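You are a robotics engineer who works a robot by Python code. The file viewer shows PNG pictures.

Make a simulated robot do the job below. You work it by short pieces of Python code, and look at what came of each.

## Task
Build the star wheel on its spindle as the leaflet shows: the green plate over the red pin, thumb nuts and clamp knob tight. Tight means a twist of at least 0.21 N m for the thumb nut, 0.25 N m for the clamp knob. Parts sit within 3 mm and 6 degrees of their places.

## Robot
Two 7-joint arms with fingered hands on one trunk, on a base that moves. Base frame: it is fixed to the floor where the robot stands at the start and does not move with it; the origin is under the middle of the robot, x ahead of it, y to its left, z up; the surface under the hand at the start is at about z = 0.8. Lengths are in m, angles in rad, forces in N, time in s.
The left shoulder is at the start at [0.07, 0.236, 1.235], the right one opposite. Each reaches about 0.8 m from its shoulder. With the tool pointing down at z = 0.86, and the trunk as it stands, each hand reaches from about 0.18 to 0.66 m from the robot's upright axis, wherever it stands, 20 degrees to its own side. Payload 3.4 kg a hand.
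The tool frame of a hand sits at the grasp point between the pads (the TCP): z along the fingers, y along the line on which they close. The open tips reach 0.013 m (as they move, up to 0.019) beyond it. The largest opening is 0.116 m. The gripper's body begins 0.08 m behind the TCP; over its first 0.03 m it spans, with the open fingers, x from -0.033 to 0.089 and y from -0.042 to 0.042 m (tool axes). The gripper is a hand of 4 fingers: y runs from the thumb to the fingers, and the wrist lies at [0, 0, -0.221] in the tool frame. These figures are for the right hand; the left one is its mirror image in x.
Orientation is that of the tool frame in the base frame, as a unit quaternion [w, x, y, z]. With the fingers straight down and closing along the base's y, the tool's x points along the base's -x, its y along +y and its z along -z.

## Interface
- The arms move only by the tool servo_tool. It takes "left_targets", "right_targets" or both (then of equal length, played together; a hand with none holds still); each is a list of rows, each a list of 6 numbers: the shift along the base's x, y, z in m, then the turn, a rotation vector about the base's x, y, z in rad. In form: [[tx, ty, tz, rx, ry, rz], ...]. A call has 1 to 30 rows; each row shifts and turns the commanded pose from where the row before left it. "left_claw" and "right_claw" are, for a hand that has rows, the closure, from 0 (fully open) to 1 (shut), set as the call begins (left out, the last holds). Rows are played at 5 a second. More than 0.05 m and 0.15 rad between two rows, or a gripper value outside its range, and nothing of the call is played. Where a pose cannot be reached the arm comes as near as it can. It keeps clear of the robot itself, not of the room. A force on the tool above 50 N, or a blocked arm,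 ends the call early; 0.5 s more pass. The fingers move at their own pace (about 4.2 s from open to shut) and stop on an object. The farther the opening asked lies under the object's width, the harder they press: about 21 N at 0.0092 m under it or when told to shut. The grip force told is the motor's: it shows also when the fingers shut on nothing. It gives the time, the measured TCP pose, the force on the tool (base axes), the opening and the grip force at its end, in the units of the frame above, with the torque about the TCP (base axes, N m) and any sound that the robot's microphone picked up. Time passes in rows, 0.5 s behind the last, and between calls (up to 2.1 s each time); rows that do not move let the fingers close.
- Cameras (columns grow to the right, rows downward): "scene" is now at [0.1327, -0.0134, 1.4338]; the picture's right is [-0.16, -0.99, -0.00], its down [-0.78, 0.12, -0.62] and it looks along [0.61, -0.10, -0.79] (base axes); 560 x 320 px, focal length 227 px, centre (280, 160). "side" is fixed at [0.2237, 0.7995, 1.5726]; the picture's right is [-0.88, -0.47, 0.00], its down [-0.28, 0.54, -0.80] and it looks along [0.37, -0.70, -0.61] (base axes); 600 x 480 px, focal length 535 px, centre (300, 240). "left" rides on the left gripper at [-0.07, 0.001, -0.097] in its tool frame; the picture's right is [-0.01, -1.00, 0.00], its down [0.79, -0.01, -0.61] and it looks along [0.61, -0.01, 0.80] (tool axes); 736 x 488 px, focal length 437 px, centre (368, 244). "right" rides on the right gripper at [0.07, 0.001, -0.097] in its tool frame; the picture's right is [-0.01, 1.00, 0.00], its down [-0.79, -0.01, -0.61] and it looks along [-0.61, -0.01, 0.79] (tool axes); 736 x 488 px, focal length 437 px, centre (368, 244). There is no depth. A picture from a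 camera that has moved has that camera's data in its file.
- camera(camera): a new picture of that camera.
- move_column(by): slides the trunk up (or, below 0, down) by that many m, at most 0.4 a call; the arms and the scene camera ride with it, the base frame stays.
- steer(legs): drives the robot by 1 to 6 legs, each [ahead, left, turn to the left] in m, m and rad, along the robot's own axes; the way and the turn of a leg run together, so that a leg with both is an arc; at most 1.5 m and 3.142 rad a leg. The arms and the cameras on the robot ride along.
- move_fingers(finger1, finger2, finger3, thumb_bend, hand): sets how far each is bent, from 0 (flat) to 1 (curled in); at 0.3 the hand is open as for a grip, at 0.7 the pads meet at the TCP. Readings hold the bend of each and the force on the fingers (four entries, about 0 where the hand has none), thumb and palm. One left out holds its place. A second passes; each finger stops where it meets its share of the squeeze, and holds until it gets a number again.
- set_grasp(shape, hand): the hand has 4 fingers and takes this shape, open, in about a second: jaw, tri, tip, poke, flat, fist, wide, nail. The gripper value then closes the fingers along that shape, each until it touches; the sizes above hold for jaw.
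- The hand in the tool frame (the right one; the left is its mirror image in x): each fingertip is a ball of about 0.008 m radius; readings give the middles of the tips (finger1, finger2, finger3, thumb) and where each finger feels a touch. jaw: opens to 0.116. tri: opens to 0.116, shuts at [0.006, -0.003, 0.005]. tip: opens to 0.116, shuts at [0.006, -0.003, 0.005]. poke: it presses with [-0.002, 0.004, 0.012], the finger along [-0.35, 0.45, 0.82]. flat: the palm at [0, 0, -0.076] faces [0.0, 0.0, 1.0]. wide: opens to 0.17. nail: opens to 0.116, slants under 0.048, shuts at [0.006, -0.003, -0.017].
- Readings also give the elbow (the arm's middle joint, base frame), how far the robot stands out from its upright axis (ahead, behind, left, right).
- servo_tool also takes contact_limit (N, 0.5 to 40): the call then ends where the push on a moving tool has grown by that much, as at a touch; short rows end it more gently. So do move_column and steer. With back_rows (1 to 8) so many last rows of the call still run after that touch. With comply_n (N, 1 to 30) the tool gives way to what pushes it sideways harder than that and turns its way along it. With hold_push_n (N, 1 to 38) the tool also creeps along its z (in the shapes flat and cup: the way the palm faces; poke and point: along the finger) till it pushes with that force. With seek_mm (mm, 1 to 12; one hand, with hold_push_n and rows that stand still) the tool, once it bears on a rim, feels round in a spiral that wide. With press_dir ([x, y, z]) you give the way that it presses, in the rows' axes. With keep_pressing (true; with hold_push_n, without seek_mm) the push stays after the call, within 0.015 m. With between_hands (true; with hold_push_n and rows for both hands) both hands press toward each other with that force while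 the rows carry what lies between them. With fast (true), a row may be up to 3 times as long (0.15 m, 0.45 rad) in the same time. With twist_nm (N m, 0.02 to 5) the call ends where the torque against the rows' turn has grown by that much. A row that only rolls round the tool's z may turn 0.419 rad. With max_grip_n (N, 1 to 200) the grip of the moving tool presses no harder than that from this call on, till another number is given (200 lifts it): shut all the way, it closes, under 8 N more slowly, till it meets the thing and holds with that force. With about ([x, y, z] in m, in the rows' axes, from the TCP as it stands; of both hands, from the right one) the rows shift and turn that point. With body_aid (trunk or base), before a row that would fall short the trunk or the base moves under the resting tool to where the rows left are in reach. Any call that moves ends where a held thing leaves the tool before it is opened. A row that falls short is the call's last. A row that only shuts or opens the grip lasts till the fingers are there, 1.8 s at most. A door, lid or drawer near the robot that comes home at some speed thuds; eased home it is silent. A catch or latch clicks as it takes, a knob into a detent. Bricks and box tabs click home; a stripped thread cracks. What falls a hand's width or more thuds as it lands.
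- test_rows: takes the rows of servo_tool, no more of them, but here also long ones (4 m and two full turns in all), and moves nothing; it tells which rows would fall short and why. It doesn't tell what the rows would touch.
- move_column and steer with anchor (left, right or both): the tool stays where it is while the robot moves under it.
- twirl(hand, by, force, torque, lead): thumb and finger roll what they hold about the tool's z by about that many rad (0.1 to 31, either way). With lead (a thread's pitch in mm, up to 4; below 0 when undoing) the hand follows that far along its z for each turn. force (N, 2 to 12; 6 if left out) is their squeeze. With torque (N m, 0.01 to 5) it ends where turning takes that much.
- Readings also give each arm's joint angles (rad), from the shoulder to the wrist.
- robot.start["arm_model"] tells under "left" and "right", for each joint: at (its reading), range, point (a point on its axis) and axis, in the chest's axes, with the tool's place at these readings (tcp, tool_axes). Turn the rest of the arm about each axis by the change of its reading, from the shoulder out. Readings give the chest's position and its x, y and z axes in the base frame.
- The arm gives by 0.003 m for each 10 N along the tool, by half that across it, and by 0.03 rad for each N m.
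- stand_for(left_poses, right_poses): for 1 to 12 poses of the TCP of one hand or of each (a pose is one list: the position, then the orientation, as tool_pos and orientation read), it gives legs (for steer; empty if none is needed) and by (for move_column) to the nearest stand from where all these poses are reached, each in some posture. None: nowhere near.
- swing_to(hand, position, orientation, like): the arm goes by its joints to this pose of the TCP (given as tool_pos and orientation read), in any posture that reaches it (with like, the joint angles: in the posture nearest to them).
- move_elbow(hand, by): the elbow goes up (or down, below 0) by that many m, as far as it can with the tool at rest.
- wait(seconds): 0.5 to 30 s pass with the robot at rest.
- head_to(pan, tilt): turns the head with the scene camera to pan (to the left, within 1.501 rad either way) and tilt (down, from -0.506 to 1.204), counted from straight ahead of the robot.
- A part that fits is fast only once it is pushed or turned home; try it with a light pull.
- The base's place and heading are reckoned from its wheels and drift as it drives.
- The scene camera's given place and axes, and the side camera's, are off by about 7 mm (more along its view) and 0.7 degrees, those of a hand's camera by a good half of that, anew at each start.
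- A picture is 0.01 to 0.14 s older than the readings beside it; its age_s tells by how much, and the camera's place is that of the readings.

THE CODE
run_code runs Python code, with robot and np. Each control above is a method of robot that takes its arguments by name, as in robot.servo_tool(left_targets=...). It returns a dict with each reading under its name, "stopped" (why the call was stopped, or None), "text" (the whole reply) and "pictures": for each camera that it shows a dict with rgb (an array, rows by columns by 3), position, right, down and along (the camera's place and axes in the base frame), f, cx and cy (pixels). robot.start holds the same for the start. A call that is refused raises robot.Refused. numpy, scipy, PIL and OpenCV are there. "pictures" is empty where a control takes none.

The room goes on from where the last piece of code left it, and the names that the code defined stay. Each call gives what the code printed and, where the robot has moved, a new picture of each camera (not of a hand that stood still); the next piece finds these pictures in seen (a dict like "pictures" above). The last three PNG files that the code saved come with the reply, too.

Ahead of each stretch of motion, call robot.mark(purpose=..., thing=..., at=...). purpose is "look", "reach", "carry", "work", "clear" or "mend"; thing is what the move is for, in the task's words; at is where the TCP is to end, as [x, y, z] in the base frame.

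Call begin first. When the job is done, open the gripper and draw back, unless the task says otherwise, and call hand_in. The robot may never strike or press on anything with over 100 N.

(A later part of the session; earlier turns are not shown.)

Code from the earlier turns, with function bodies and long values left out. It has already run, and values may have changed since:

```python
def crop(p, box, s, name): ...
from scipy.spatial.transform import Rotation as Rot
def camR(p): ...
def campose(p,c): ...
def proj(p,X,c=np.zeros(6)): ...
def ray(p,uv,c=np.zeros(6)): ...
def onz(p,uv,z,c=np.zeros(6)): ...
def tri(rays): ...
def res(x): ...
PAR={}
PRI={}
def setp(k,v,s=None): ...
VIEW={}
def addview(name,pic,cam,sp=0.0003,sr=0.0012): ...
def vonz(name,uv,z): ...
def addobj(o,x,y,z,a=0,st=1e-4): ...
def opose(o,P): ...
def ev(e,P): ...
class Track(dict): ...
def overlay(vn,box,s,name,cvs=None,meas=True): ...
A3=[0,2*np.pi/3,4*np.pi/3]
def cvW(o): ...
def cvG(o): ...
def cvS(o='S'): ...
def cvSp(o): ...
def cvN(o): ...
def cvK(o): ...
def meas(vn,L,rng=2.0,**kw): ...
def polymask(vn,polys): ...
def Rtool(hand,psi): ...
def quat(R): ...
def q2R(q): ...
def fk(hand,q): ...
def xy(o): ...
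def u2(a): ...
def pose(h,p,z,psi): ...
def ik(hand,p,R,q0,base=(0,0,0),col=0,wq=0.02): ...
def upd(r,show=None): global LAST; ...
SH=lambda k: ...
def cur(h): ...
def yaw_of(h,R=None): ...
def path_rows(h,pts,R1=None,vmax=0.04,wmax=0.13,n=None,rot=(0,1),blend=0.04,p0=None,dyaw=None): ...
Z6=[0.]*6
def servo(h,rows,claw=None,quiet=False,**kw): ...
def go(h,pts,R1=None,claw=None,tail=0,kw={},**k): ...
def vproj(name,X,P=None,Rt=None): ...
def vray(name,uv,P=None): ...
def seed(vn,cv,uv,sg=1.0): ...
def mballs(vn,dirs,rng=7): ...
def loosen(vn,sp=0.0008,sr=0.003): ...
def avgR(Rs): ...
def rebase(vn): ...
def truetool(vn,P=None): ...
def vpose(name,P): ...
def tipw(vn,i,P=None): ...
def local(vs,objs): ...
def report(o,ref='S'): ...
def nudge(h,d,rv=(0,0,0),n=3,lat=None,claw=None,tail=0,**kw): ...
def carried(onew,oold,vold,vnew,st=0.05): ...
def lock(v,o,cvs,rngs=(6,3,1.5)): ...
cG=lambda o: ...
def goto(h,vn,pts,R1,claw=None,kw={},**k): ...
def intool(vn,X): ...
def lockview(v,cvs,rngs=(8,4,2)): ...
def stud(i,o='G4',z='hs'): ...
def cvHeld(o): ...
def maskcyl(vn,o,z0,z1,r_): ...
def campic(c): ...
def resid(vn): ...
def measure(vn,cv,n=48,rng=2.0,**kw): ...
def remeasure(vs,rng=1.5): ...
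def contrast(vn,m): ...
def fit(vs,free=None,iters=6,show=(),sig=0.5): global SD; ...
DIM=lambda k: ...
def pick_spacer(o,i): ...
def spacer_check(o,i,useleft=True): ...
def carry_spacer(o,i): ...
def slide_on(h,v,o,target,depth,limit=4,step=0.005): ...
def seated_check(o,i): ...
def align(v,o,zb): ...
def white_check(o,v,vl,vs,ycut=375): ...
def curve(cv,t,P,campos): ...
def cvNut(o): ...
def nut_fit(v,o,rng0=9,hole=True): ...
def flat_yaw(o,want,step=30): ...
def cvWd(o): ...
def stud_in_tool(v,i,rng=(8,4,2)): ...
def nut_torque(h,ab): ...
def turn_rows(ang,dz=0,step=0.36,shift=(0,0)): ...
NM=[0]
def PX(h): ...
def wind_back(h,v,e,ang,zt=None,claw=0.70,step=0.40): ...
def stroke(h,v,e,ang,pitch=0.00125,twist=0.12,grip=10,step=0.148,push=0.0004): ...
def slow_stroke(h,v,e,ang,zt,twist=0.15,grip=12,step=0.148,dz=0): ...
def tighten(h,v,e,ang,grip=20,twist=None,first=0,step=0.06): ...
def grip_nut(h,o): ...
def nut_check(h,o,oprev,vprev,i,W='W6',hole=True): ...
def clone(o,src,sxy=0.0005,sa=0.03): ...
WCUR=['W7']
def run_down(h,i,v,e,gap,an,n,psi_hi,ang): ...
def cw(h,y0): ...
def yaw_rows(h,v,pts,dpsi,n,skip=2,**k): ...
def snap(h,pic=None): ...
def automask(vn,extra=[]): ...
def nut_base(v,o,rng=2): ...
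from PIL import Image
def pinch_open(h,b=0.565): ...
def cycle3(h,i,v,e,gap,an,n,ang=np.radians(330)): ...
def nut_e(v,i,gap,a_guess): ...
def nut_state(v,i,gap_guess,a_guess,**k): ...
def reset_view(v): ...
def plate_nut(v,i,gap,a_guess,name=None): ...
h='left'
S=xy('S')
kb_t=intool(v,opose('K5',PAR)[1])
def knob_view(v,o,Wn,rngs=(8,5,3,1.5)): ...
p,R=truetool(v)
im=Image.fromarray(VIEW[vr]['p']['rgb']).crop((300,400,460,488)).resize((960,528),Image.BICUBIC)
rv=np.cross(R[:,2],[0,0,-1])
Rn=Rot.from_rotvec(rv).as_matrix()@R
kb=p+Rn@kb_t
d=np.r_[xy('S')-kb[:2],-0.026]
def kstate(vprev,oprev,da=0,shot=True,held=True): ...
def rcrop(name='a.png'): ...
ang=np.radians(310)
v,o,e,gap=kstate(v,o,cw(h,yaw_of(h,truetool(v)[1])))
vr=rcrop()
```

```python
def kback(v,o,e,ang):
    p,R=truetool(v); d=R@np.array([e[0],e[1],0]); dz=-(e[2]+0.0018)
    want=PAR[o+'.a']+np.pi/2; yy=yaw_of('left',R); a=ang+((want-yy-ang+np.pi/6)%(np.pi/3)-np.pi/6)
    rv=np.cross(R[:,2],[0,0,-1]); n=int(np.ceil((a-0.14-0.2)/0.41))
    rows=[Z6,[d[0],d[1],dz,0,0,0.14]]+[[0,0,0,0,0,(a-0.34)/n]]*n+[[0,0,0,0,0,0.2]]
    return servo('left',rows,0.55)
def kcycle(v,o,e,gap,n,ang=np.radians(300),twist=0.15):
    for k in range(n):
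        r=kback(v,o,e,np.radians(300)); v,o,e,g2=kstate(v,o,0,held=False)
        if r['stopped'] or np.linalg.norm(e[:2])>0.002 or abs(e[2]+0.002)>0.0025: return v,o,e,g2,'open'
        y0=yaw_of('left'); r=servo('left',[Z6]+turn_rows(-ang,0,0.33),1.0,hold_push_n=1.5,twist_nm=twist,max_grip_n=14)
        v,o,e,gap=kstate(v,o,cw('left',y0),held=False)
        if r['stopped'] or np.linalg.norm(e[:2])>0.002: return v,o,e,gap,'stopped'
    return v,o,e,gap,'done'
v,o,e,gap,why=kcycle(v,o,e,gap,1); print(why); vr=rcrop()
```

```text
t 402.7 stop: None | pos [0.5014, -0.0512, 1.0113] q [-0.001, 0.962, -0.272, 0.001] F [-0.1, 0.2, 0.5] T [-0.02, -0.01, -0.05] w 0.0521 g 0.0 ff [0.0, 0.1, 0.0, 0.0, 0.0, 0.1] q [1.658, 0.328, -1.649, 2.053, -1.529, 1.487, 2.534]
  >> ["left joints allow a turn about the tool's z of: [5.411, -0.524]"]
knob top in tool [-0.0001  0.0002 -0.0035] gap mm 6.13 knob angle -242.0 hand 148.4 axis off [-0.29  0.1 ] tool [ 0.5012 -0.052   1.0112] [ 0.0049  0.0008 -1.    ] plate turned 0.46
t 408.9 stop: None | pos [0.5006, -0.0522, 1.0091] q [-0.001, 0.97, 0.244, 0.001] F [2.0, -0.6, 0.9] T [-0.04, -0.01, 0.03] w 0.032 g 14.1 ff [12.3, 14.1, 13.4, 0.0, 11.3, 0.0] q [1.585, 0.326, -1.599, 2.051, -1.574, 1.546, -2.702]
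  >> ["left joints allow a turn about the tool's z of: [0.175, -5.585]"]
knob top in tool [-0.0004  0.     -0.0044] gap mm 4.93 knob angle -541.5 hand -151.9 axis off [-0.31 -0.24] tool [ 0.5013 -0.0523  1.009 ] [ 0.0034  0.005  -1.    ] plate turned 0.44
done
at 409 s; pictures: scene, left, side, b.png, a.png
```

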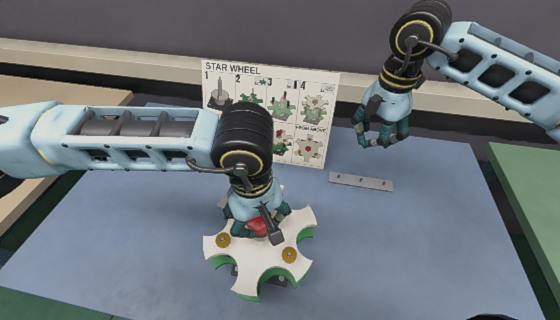

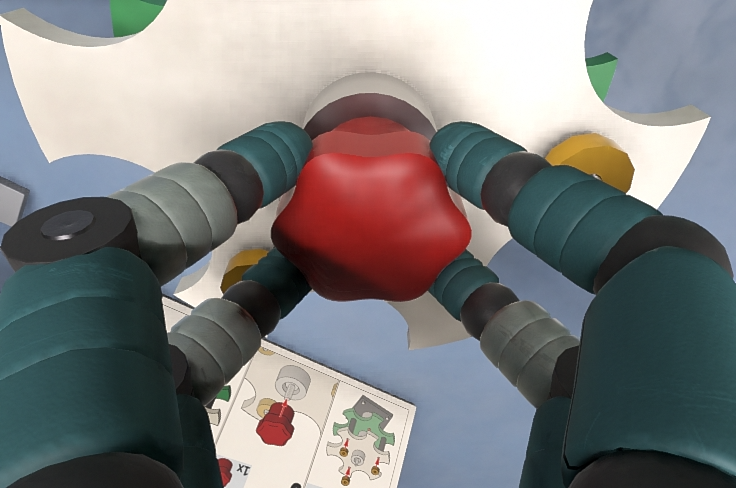

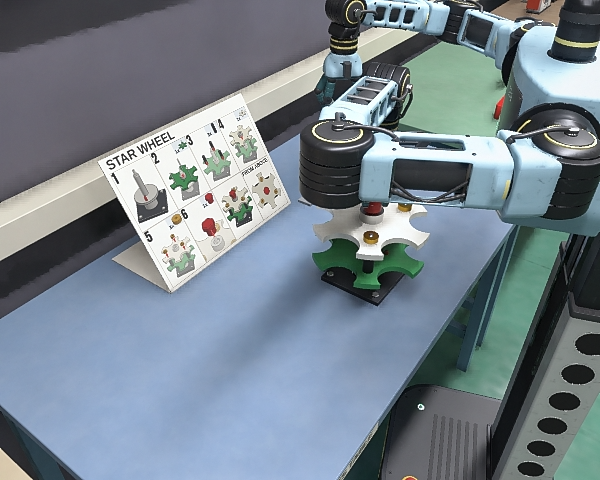

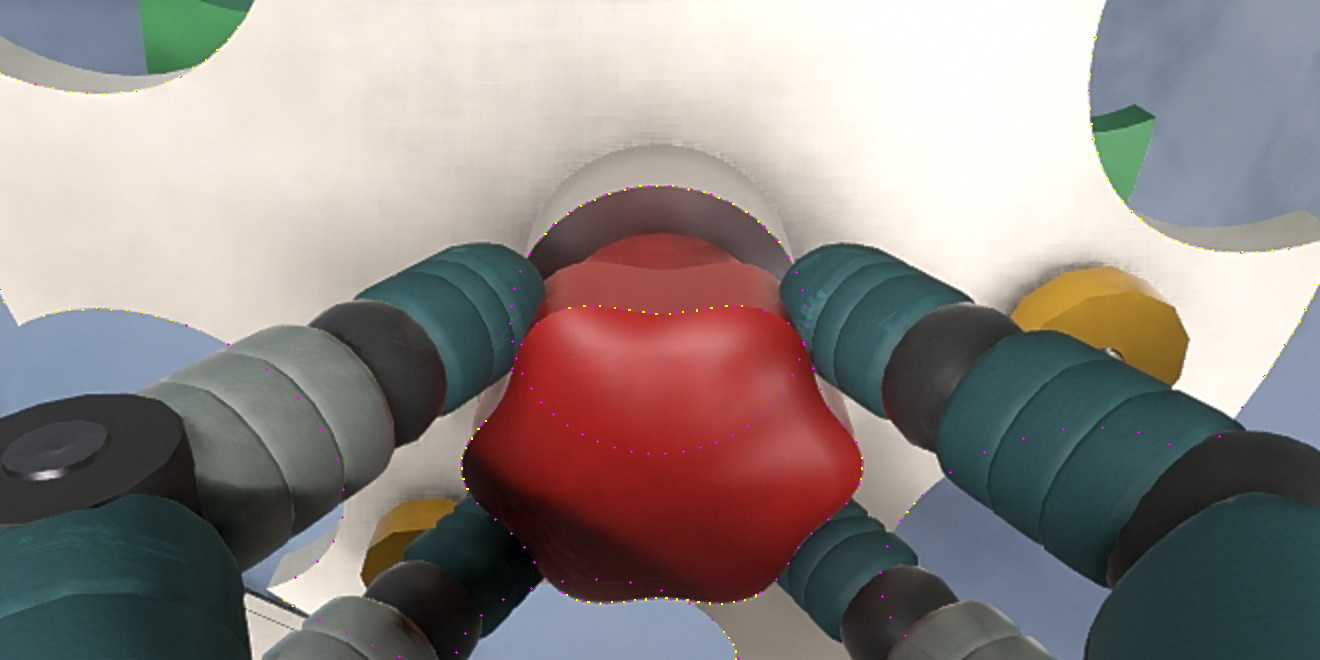

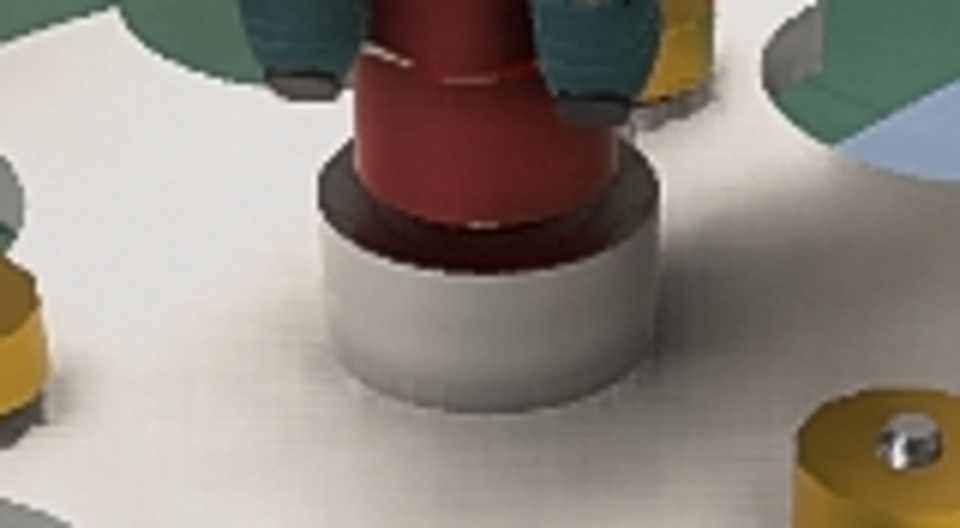

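```python
def kback(v,o,e,ang):
    p,R=truetool(v); d=R@np.array([e[0],e[1],0]); dz=-(e[2]+0.0003)
    want=PAR[o+'.a']+np.pi/2; yy=yaw_of('left',R); a=ang+((want-yy-ang+np.pi/6)%(np.pi/3)-np.pi/6)
    n=int(np.ceil((a-0.14-0.2)/0.41))
    rows=[Z6,[d[0],d[1],dz,0,0,0.14]]+[[0,0,0,0,0,(a-0.34)/n]]*n+[[0,0,0,0,0,0.2]]
    return servo('left',rows,0.55)
v,o,e,gap,why=kcycle(v,o,e,gap,3); print(why); vr=rcrop()
```

```text
t 413.3 stop: None | pos [0.5007, -0.0533, 1.0124] q [-0.001, 0.963, -0.269, 0.002] F [0.0, -0.9, 0.0] T [0.03, 0.0, 0.0] w 0.0525 g 0.2 ff [0.0, 0.0, 0.0, 0.0, 0.1, 0.0] q [1.611, 0.328, -1.604, 2.053, -1.553, 1.536, 2.543]
  >> ["left joints allow a turn about the tool's z of: [5.411, -0.349]"]
knob top in tool [-0.0001 -0.0005 -0.0005] gap mm 4.91 knob angle -541.7 hand 148.7 axis off [-0.5   0.04] tool [ 0.5006 -0.0527  1.0129] [ 0.005   0.0009 -1.    ] plate turned 0.43
t 418.9 stop: None | pos [0.5013, -0.052, 1.0107] q [0.0, 0.969, 0.248, 0.003] F [3.4, -0.2, 1.5] T [-0.04, -0.05, 0.03] w 0.0314 g 13.7 ff [12.5, 14.1, 11.5, 0.0, 11.8, 0.0] q [1.571, 0.33, -1.578, 2.054, -1.583, 1.564, -2.693]
  >> ["left joints allow a turn about the tool's z of: [0.175, -5.585]"]
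knob top in tool [-0.0005 -0.0002 -0.0015] gap mm 3.73 knob angle -840.6 hand -151.4 axis off [-0.47 -0.07] tool [ 0.5013 -0.0523  1.0107] [ 0.0059  0.0015 -1.    ] plate turned 0.44
t 423.3 stop: None | pos [0.4998, -0.0518, 1.0108] q [0.0, 0.965, -0.261, 0.001] F [-0.1, 0.9, 0.4] T [0.04, -0.03, -0.01] w 0.0523 g 0.0 ff [0.0, 0.1, 0.0, 0.0, 0.0, 0.0] q [1.552, 0.33, -1.562, 2.054, -1.592, 1.58, 2.56]
  >> ["left joints allow a turn about the tool's z of: [5.411, -0.349]"]
knob top in tool [ 0.0003 -0.0009 -0.0004] gap mm 3.68 knob angle -840.9 hand 149.6 axis off [-0.42  0.15] tool [ 0.5001 -0.0528  1.0118] [ 0.0038  0.0001 -1.    ] plate turned 0.39
t 429.3 stop: None | pos [0.5001, -0.0528, 1.009] q [0.002, 0.967, 0.253, 0.001] F [1.7, -0.6, 1.4] T [0.02, 0.01, 0.03] w 0.0312 g 13.6 ff [12.2, 14.2, 13.1, 0.0, 11.5, 0.0] q [1.557, 0.33, -1.574, 2.053, -1.593, 1.567, -2.681]
  >> ["left joints allow a turn about the tool's z of: [0.175, -5.76]"]
knob top in tool [-0.0001 -0.0003 -0.002 ] gap mm 2.52 knob angle -1141.1 hand -150.7 axis off [-0.79 -0.17] tool [ 0.5007 -0.0527  1.0091] [ 0.0043 -0.0003 -1.    ] plate turned 0.32
t 433.7 stop: None | pos [0.5003, -0.0516, 1.0093] q [0.0, 0.964, -0.266, 0.002] F [0.5, 0.1, -0.1] T [0.01, -0.01, 0.03] w 0.0526 g 0.0 ff [0.0, 0.0, 0.0, 0.0, 0.0, 0.0] q [1.52, 0.328, -1.539, 2.054, -1.614, 1.604, 2.55]
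  >> ["left joints allow a turn about the tool's z of: [5.411, -0.524]"]
knob top in tool [-0.0002 -0.0009 -0.0006] gap mm 2.37 knob angle -1141.0 hand 149.0 axis off [-0.47  0.41] tool [ 0.5004 -0.0527  1.0102] [ 0.0064 -0.0006 -1.    ] plate turned 0.45
t 439.6 stop: stopped in row 18 (left hand): the torque grew by the amount asked; the commanded pose is now the measured one | pos [0.4996, -0.051, 1.0072] q [-0.001, 0.949, 0.314, 0.003] F [0.3, 0.2, 0.2] T [0.01, -0.04, -0.5] w 0.0302 g 14.5 ff [19.7, 14.1, 19.0, 0.0, 13.6, 0.0] q [1.548, 0.326, -1.569, 2.051, -1.6, 1.58, -2.555]
  >> ["left joints allow a turn about the tool's z of: [0.349, -5.585]", 'stopped in row 18 (left hand): the torque grew by the amount asked; the commanded pose is now the measured one']
knob top in tool [-0.0003  0.0001 -0.0018] gap mm 1.44 knob angle -1432.6 hand -143.5 axis off [-0.73 -0.03] tool [ 0.5007 -0.052   1.0082] [ 0.0064  0.0048 -1.    ] plate turned 0.47
stopped
at 440 s; pictures: scene, left, side, b.png, a.png
```

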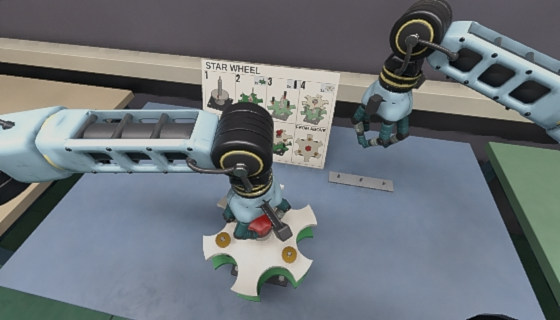

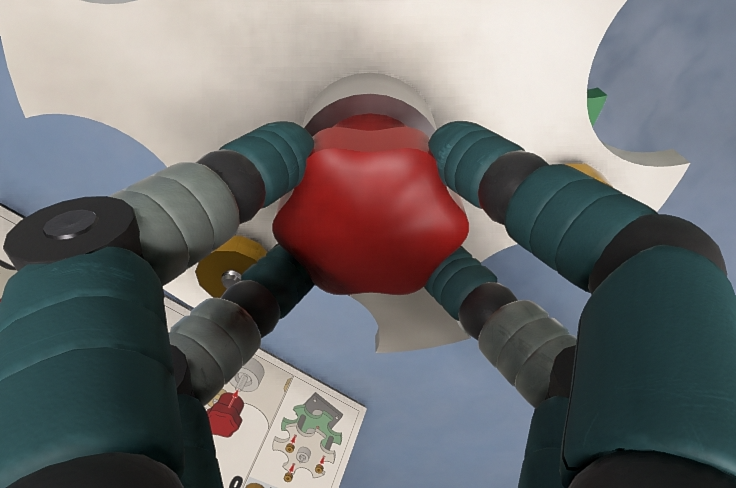

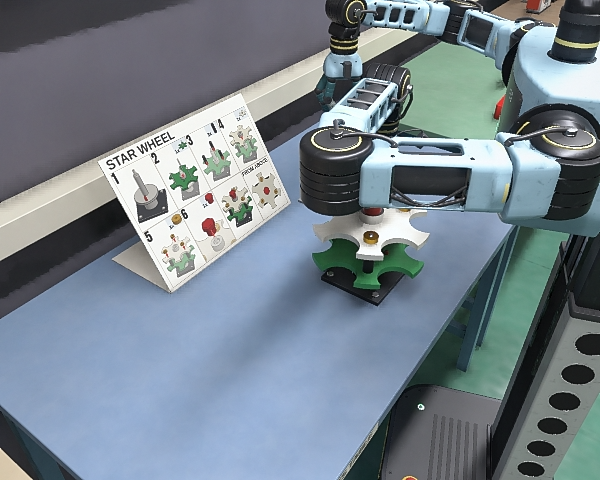

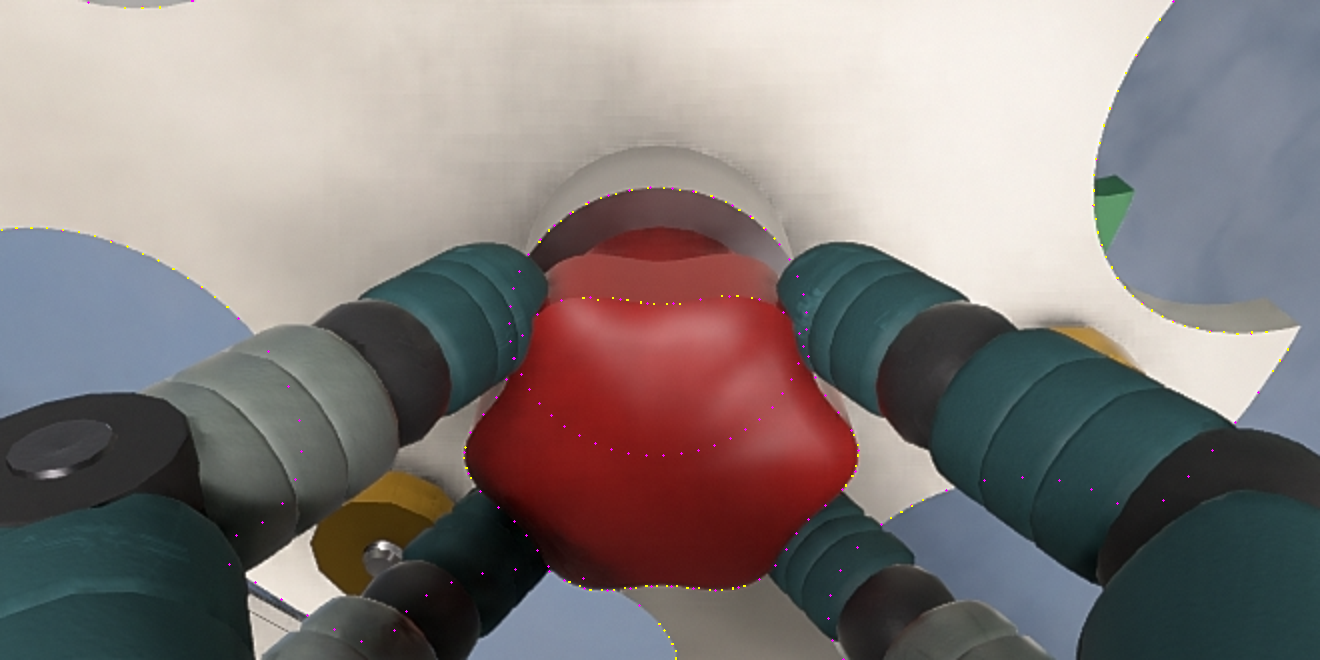

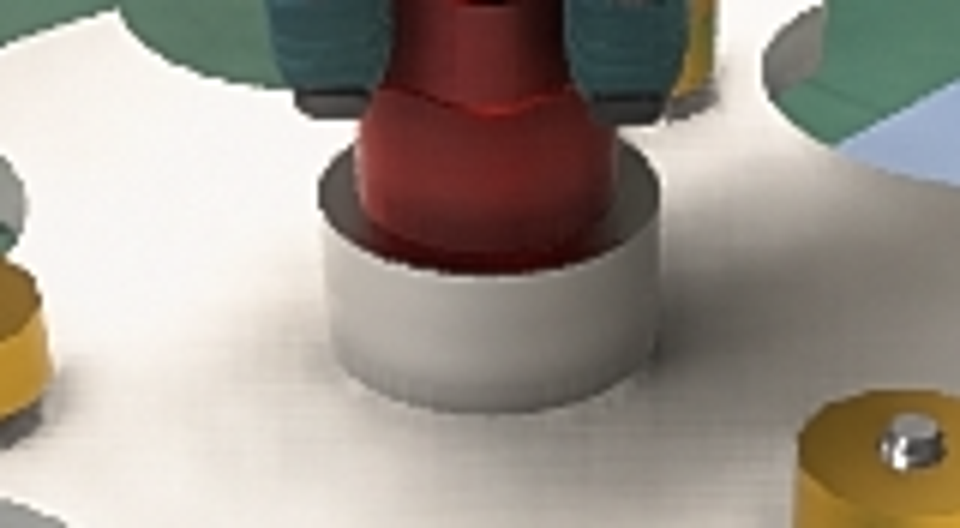

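```python
y0=yaw_of(h); r=servo(h,[[0,0,0,0,0,-0.015]]*3,max_grip_n=18)
v,o,e,gap=kstate(v,o,0,held=False); vr=rcrop()
```

```text
t 440.9 stop: None | pos [0.4997, -0.0511, 1.0072] q [0.0, 0.955, 0.297, 0.002] F [-0.6, -0.2, -0.4] T [0.07, -0.01, 0.02] w 0.0298 g 18.0 ff [19.3, 18.8, 19.5, 0.0, 18.2, 0.0] q [1.546, 0.33, -1.567, 2.051, -1.599, 1.576, -2.595]
  >> ["left joints allow a turn about the tool's z of: [0.349, -5.585]"]
knob top in tool [-0.0004  0.     -0.0017] gap mm 1.47 knob angle -1433.1 hand -145.5 axis off [-0.93 -0.03] tool [ 0.5006 -0.0521  1.0083] [ 0.0042  0.001  -1.    ] plate turned 0.45
at 441 s; pictures: scene, side, b.png, a.png
```

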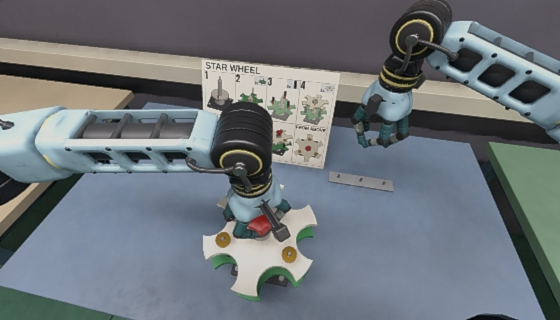

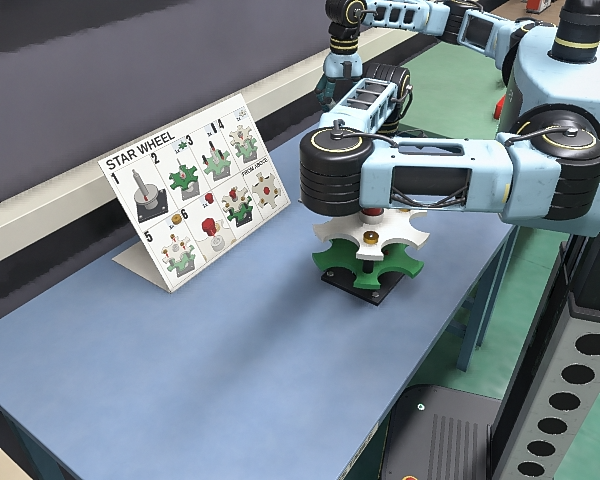

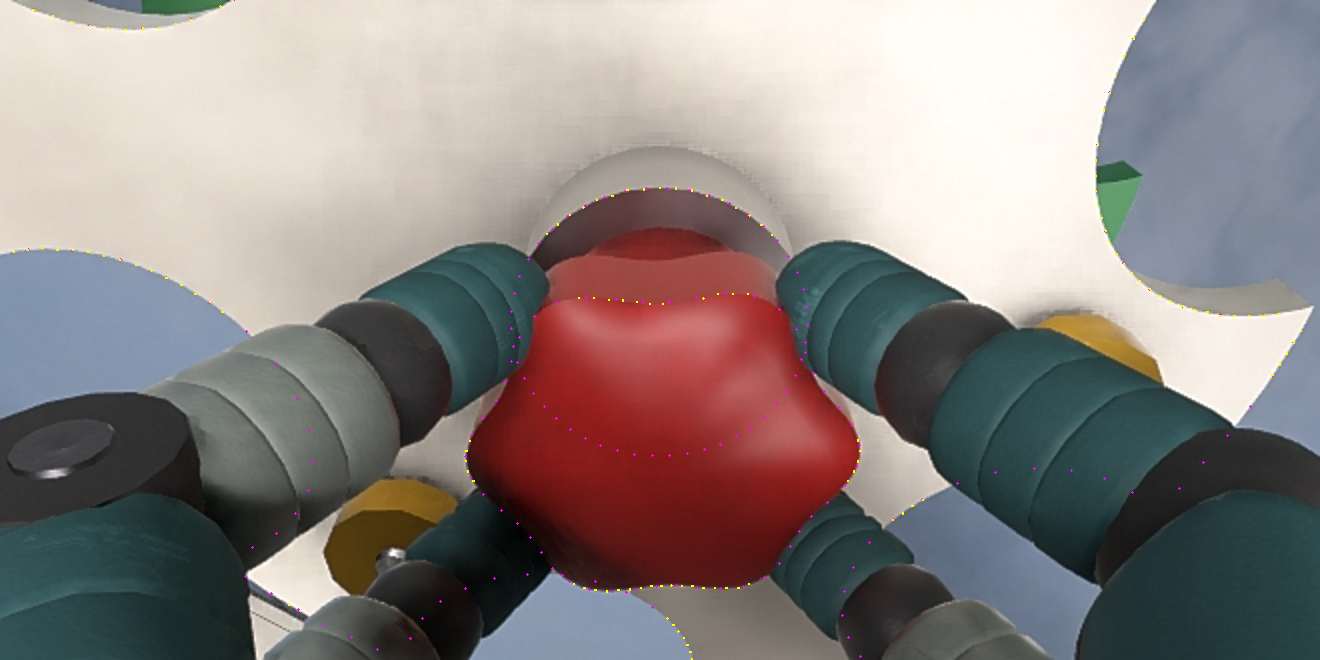

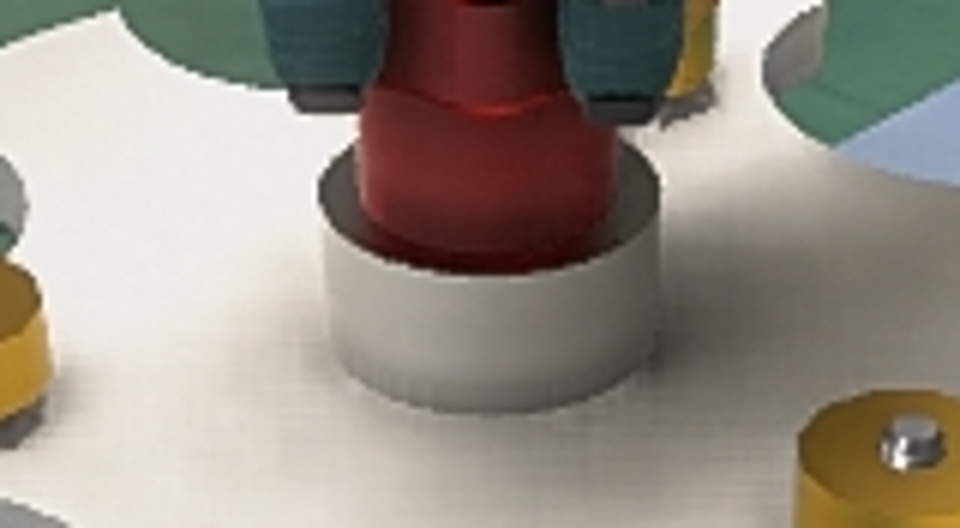

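```python
r=servo(h,[[0,0,0,0,0,-0.013]]*3)
v,o,e,gap=kstate(v,o,0,held=False,shot=False)
```

```text
t 442.1 stop: None | pos [0.4998, -0.0512, 1.007] q [-0.001, 0.959, 0.283, 0.004] F [-1.1, -1.1, 1.3] T [0.04, 0.05, 0.25] w 0.0298 g 17.6 ff [17.8, 21.0, 17.8, 0.1, 20.4, 0.0] q [1.548, 0.326, -1.569, 2.049, -1.602, 1.58, -2.62]
  >> ["left joints allow a turn about the tool's z of: [0.349, -5.585]"]
knob top in tool [-0.0003 -0.0002 -0.0018] gap mm 1.41 knob angle -1433.4 hand -147.2 axis off [-0.88 -0.08] tool [ 0.5008 -0.0523  1.0081] [ 0.0069  0.0059 -1.    ] plate turned 0.38
at 442 s; pictures: scene, side
```

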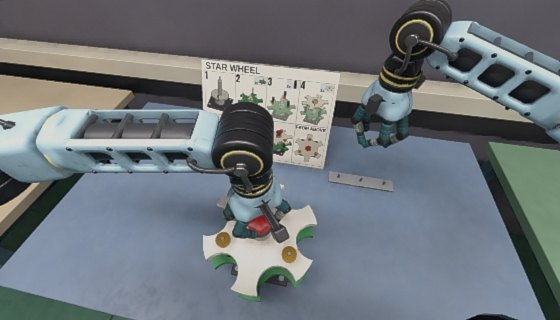

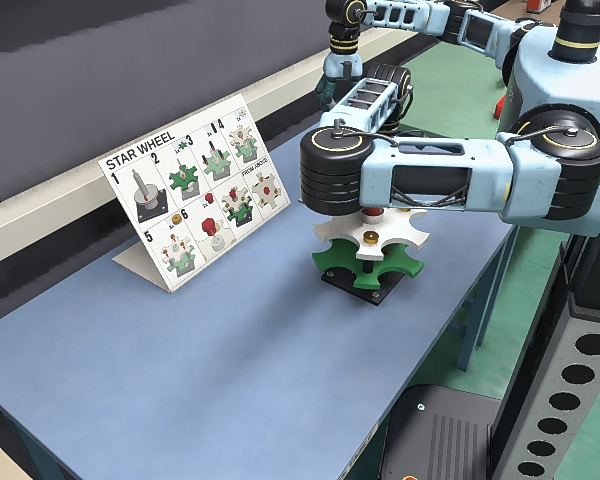

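```python
r=servo(h,[[0,0,0,0,0,-0.015]]*2)
v,o,e,gap=kstate(v,o,0,held=False,shot=False)
# seat check from the resting right hand's camera and the left one: boss foot against hub top
vr=snap('right'); automask(vr); Wn=WCUR[0]
maskcyl(vr,o,0,0.034,0.0195); lockview(vr,cvWd(Wn)[:2]+cvWd(Wn)[3:],(5,3,1.5))
overlay(vr,(330,410,430,488),12,'a.png',cvs=[('circ',Wn,0,0,'th+hh','rh'),('circ',Wn,0,0,'th+hh','kb')],meas=False)
overlay(v,(290,60,450,160),7,'b.png',cvs=[('circ',Wn,0,0,'th+hh','rh'),('circ',Wn,0,0,'th+hh','kb')],meas=False)
```

```text
t 443.2 stop: None | pos [0.4997, -0.0512, 1.007] q [0.0, 0.963, 0.271, 0.002] F [-1.6, -0.2, 1.5] T [0.07, 0.01, 0.55] w 0.0299 g 18.5 ff [15.3, 22.1, 16.5, 0.0, 22.9, 0.0] q [1.546, 0.328, -1.569, 2.049, -1.6, 1.576, -2.649]
  >> ["left joints allow a turn about the tool's z of: [0.175, -5.76]"]
knob top in tool [-0.0003 -0.0002 -0.0019] gap mm 1.46 knob angle -1433.6 hand -148.7 axis off [-0.91  0.08] tool [ 0.5007 -0.0522  1.008 ] [ 0.0052  0.0013 -1.    ] plate turned 0.41
at 443 s; pictures: scene, side, a.png, b.png
```

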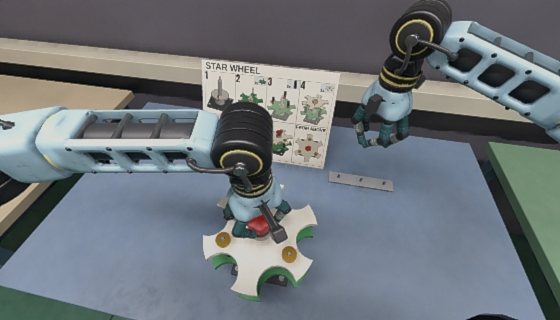

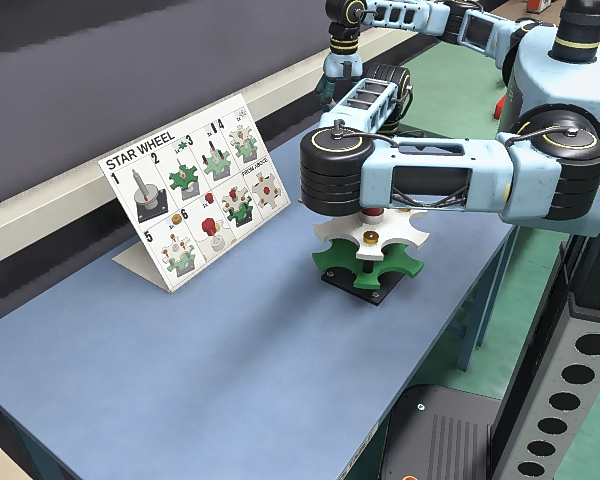

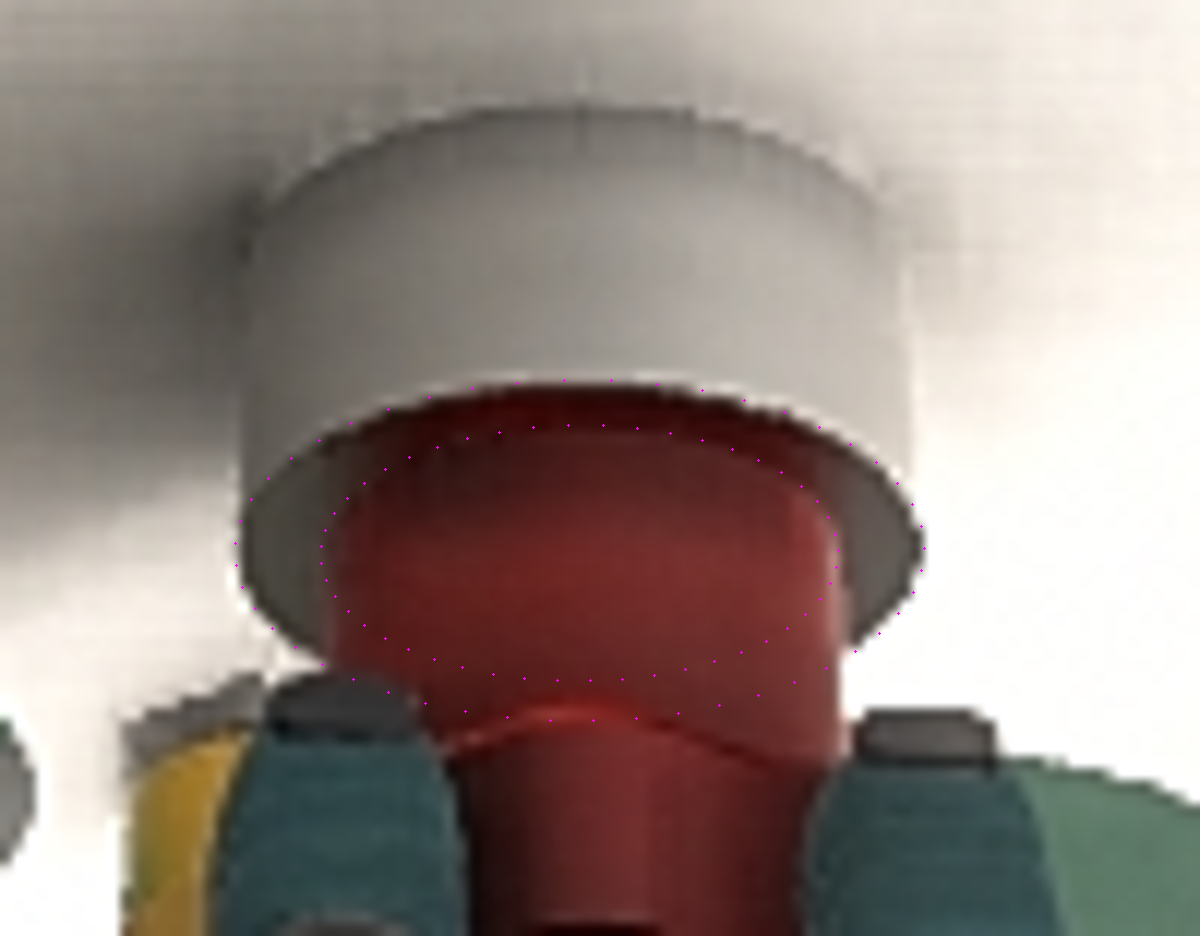

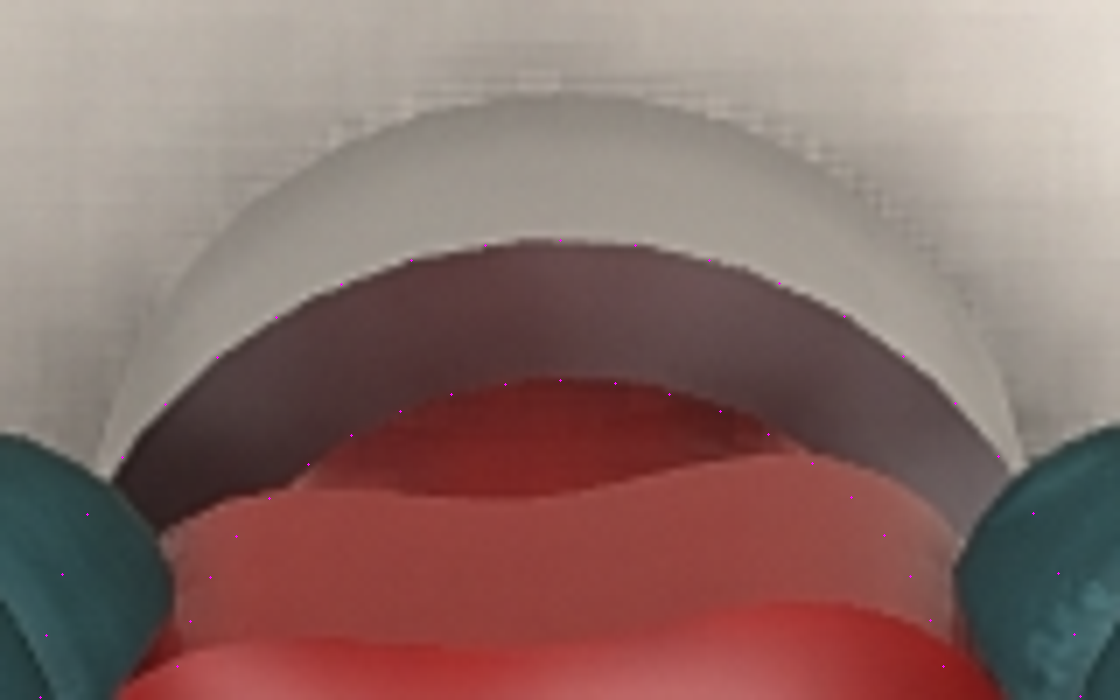

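```python
p,R=truetool(v); end=[0.48,0.22,1.08]
rows=yaw_rows(h,v,[p+[0,0,0.06],end],np.radians(60),12,skip=3,blend=0.025)
t=robot.test_rows(left_targets=rows.tolist())['text']; print(t[:120],np.linalg.norm(rows[:,:3],axis=1).max())
if t.startswith('every'):
    robot.mark(purpose='clear',thing='clamp knob',at=end)
    L=[[0.0]*6]*2+rows.tolist()
    r=upd(robot.servo_tool(left_targets=L,left_claw=0.45,right_targets=[[0.0]*6]*len(L),right_claw=0.6),'left'); print(r['stopped']); print([l for l in r['text'].split('\n') if 'sound' in l or 'hear' in l])
    vr=snap('right'); vsd=snap('side'); vsn=snap('scene'); vl=snap('left')
    a=Image.fromarray(VIEW[vr]['p']['rgb']).crop((240,230,520,488)).rotate(180).resize((840,774),Image.BICUBIC)
    b=Image.fromarray(VIEW[vsn]['p']['rgb']).crop((190,170,330,310)).resize((774,774),Image.BICUBIC)
    Image.fromarray(np.hstack([np.array(a),np.array(b)])).save('a.png')
```

```text
every row is in reach
left fingertips at the last pose, as now bent (base frame): [[0.501, 0.201, 1.076], [0.502, 0.239, 0.034901863361763506
t 448.3 stop: None | pos [0.4798, 0.2214, 1.0781] q [0.002, 0.706, 0.709, 0.0] F [-0.1, -0.2, -0.1] T [0.03, 0.0, -0.02] w 0.0638 g 0.1 ff [0.0, 0.1, 0.1, 0.0, 0.0, 0.0] q [1.614, 1.316, -1.377, 2.274, -1.41, 1.738, -2.368]
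None
[]
at 448 s; pictures: scene, right, left, side, a.png
```

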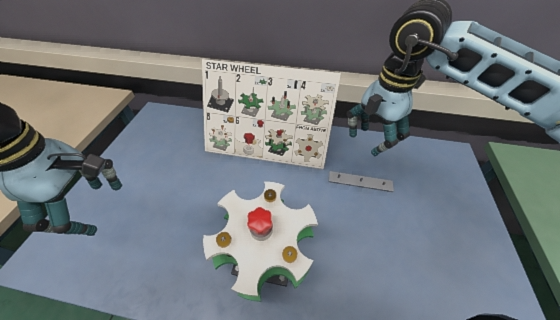

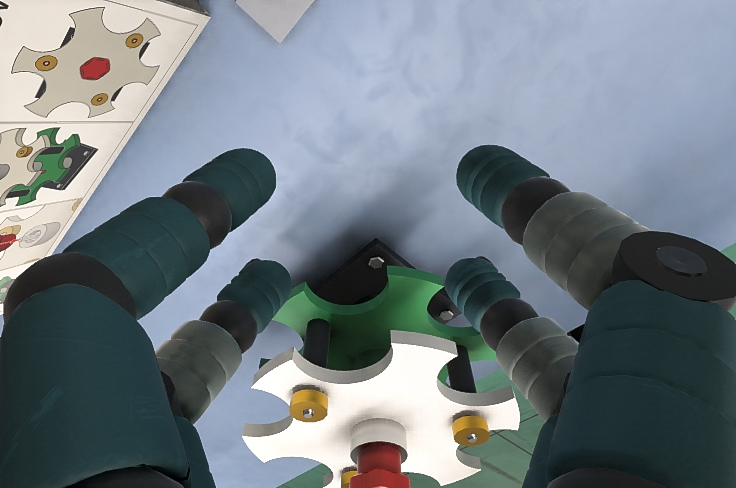

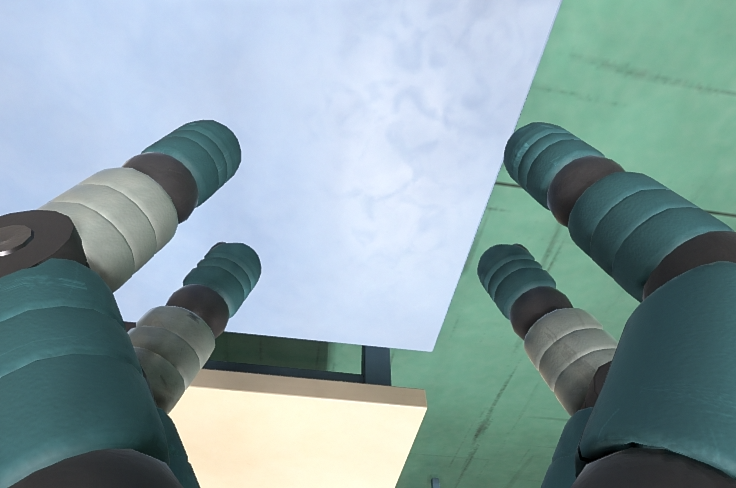

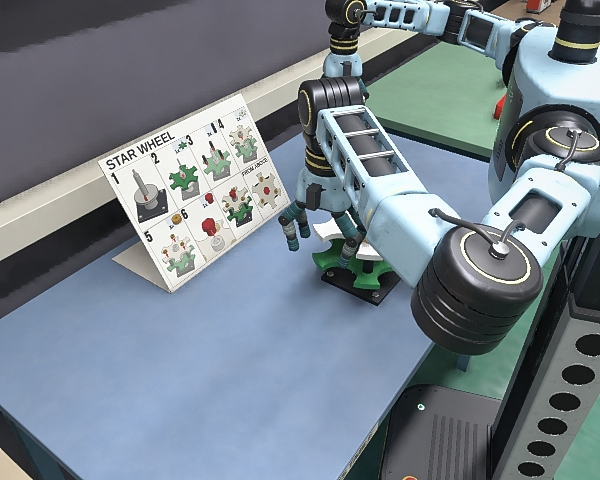

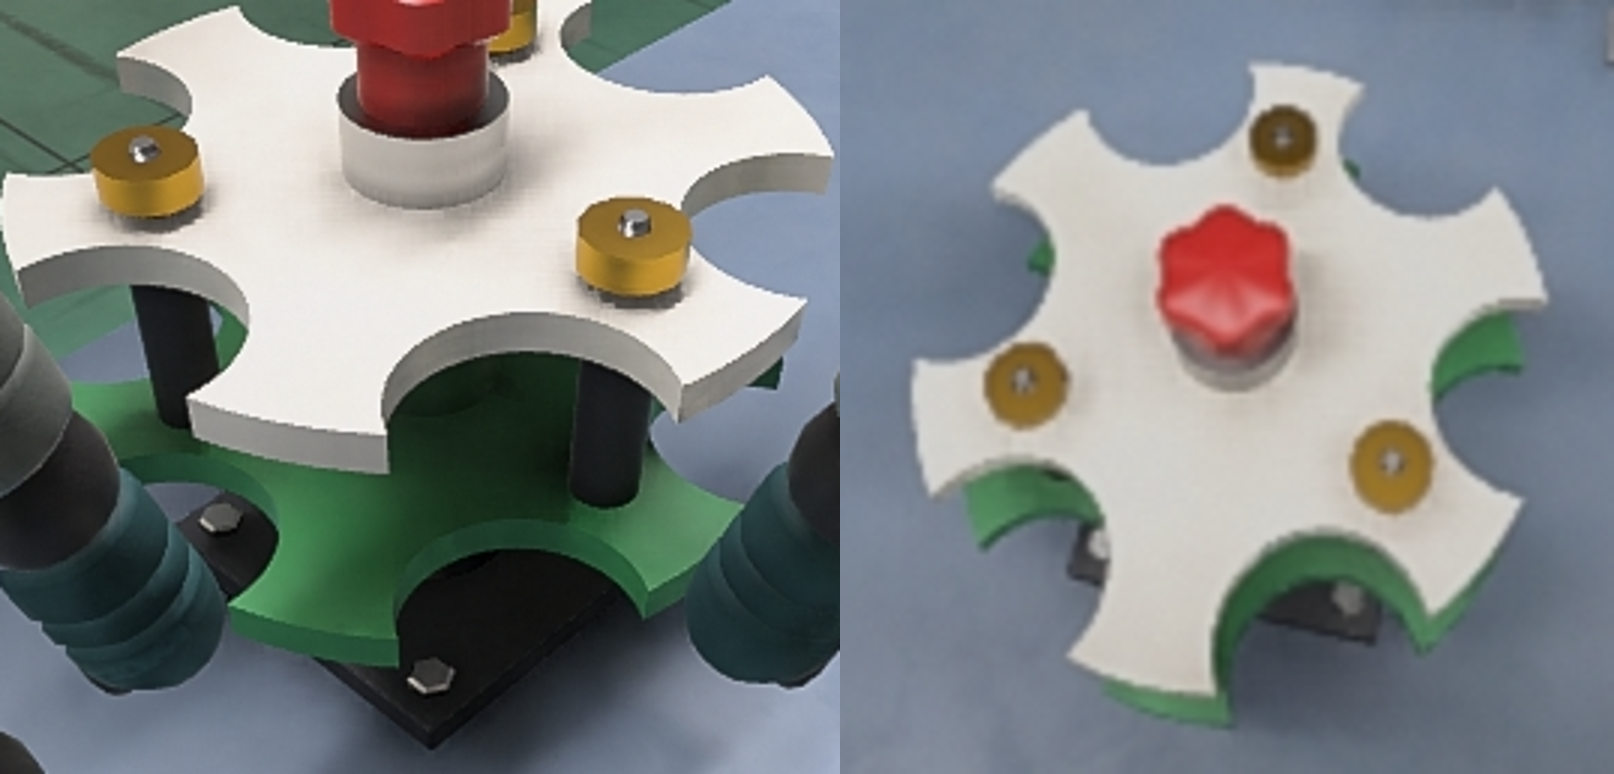

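```python
Wn=WCUR[0]; automask(vr); maskcyl(vr,o,0,0.034,0.026); lockview(vr,cvWd(Wn)[:2],(4,2,1.5)); automask(vr)
addobj('GF',PAR['G6.x'],PAR['G6.y'],PAR['G6.z'],PAR['G6.a'],st=0.02); maskcyl(vr,Wn,0,0.012,0.122)
lock(vr,'GF',[(('star','GF','th'),360)],(4,2,1.5))
print('green',xy('GF'),PAR['GF.z'],'flange top',PAR['S.z']+PAR['hf'],'tilt deg',np.degrees([PAR['GF.rx'],PAR['GF.ry']]),'white-green angle',(np.degrees(PAR[Wn+'.a']-PAR['GF.a'])+30)%60-30,'white-green dz',PAR[Wn+'.z']-PAR['GF.z'])
automask(vr); cvs=[('star',Wn,'th'),('star','GF','th')]
for j in range(3):
    c=curve(('pt',Wn,'rs',A3[j],'th'),[0],PAR,None)[0]; addobj(f'NF{j}',*c); cvs+=[('circ',f'NF{j}',0,0,'nh',0.0148)]
overlay(vr,(230,240,530,488),4,'a.png',cvs=cvs,meas=False)
automask(vsn); lockview(vsn,cvWd(Wn)[:1],(3,1.5)); addobj('KF',*xy(o),PAR[o+'.z'],PAR[o+'.a']); PRI['KF.z']=(PAR[o+'.z'],0.0005); lock(vsn,'KF',[(('lobe','KF','kh'),96)],(2,1.5))
print('knob angle now',np.degrees(PAR['KF.a']),'before',np.degrees(PAR[o+'.a']))
overlay(vsn,(190,170,330,310),7,'b.png',cvs=[('star',Wn,'th'),('lobe',o,'kh')]+cvs[2:],meas=False)
```

```text
green [ 0.5009 -0.0526] 0.8708266205807168 flange top 0.872117314062978 tilt deg [-0.0952  0.0585] white-green angle -0.3301686670411641 white-green dz 0.0718121368629786
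Traceback (most recent call last):
  File "code125", line 9, in <module>
    automask(vsn); lockview(vsn,cvWd(Wn)[:1],(3,1.5)); addobj('KF',*xy(o),PAR[o+'.z'],PAR[o+'.a']); PRI['KF.z']=(PAR[o+'.z'],0.0005); lock(vsn,'KF',[(('lobe','KF','kh'),96)],(2,1.5))
    ~~~~~~~~^^^^^
  File "code88", line 10, in automask
    V=VIEW[vn]; p,R=truetool(vn); m=np.zeros(V['img'].shape[:2],np.uint8); Rc_,tc=vpose(vn,PAR)
                    ~~~~~~~~^^^^
  File "code18", line 19, in truetool
    P=P or PAR; p,R=VIEW[vn]['tool']; e=np.array([P[f'{vn}_{i}'] for i in range(6)]); p=p+e[:3]; R=Rot.from_rotvec(e[3:]).as_matrix()@R
                    ~~~~~~~~^^^^^^^^
KeyError: 'tool'
at 448 s; pictures: a.png
```

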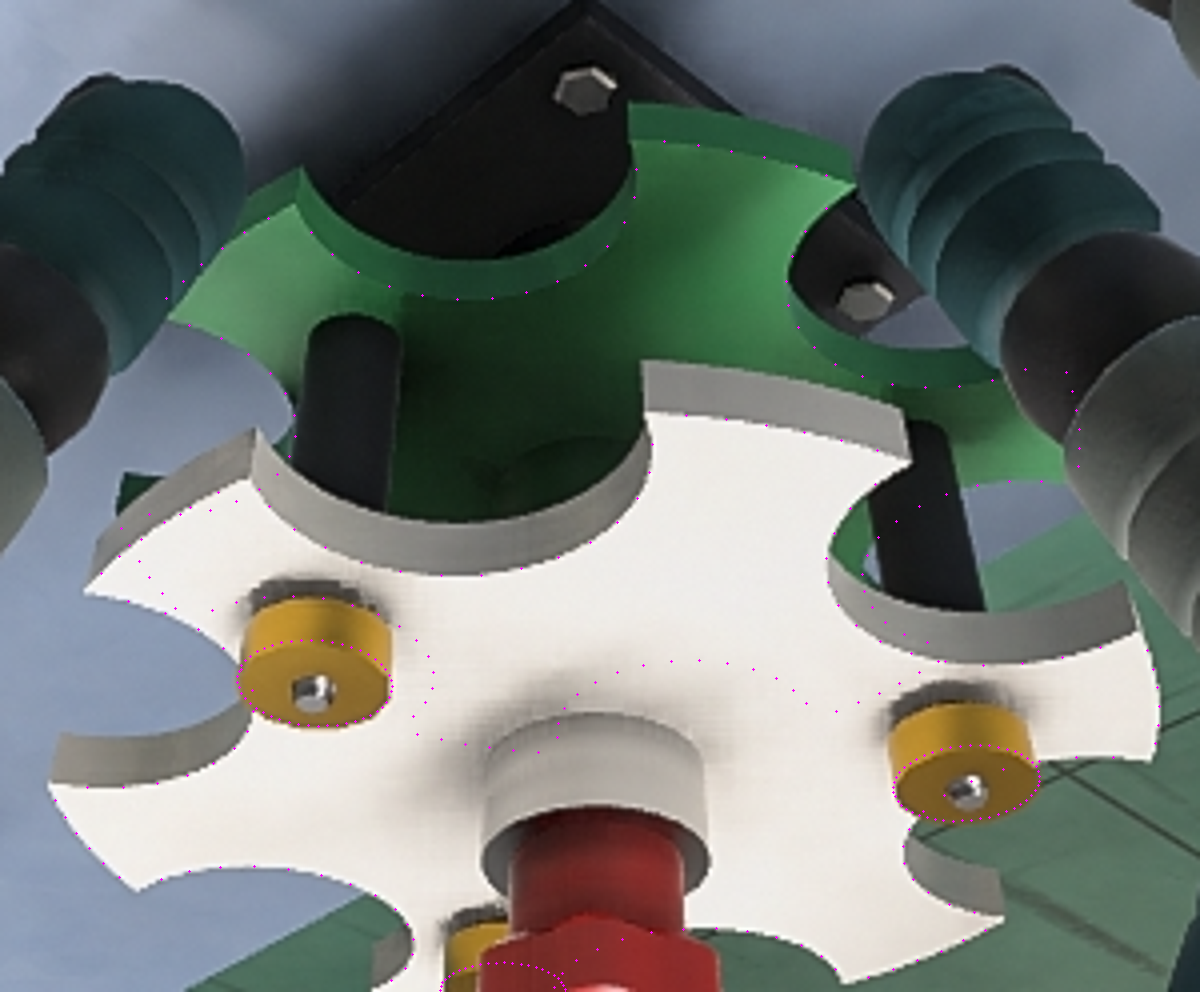

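```python
lockview(vsn,cvWd(Wn)[:1],(3,1.5)); addobj('KF',*xy(o),PAR[o+'.z'],PAR[o+'.a']); PRI['KF.z']=(PAR[o+'.z'],0.0005); lock(vsn,'KF',[(('lobe','KF','kh'),96)],(2,1.5))
print('knob angle now',np.degrees(PAR['KF.a']),'before',np.degrees(PAR[o+'.a']))
overlay(vsn,(190,170,330,310),7,'b.png',cvs=[('star',Wn,'th'),('lobe',o,'kh')]+cvs[2:],meas=False)
```

```text
knob angle now -1433.3769678632366 before -1433.5643798553726
at 448 s; pictures: b.png
```

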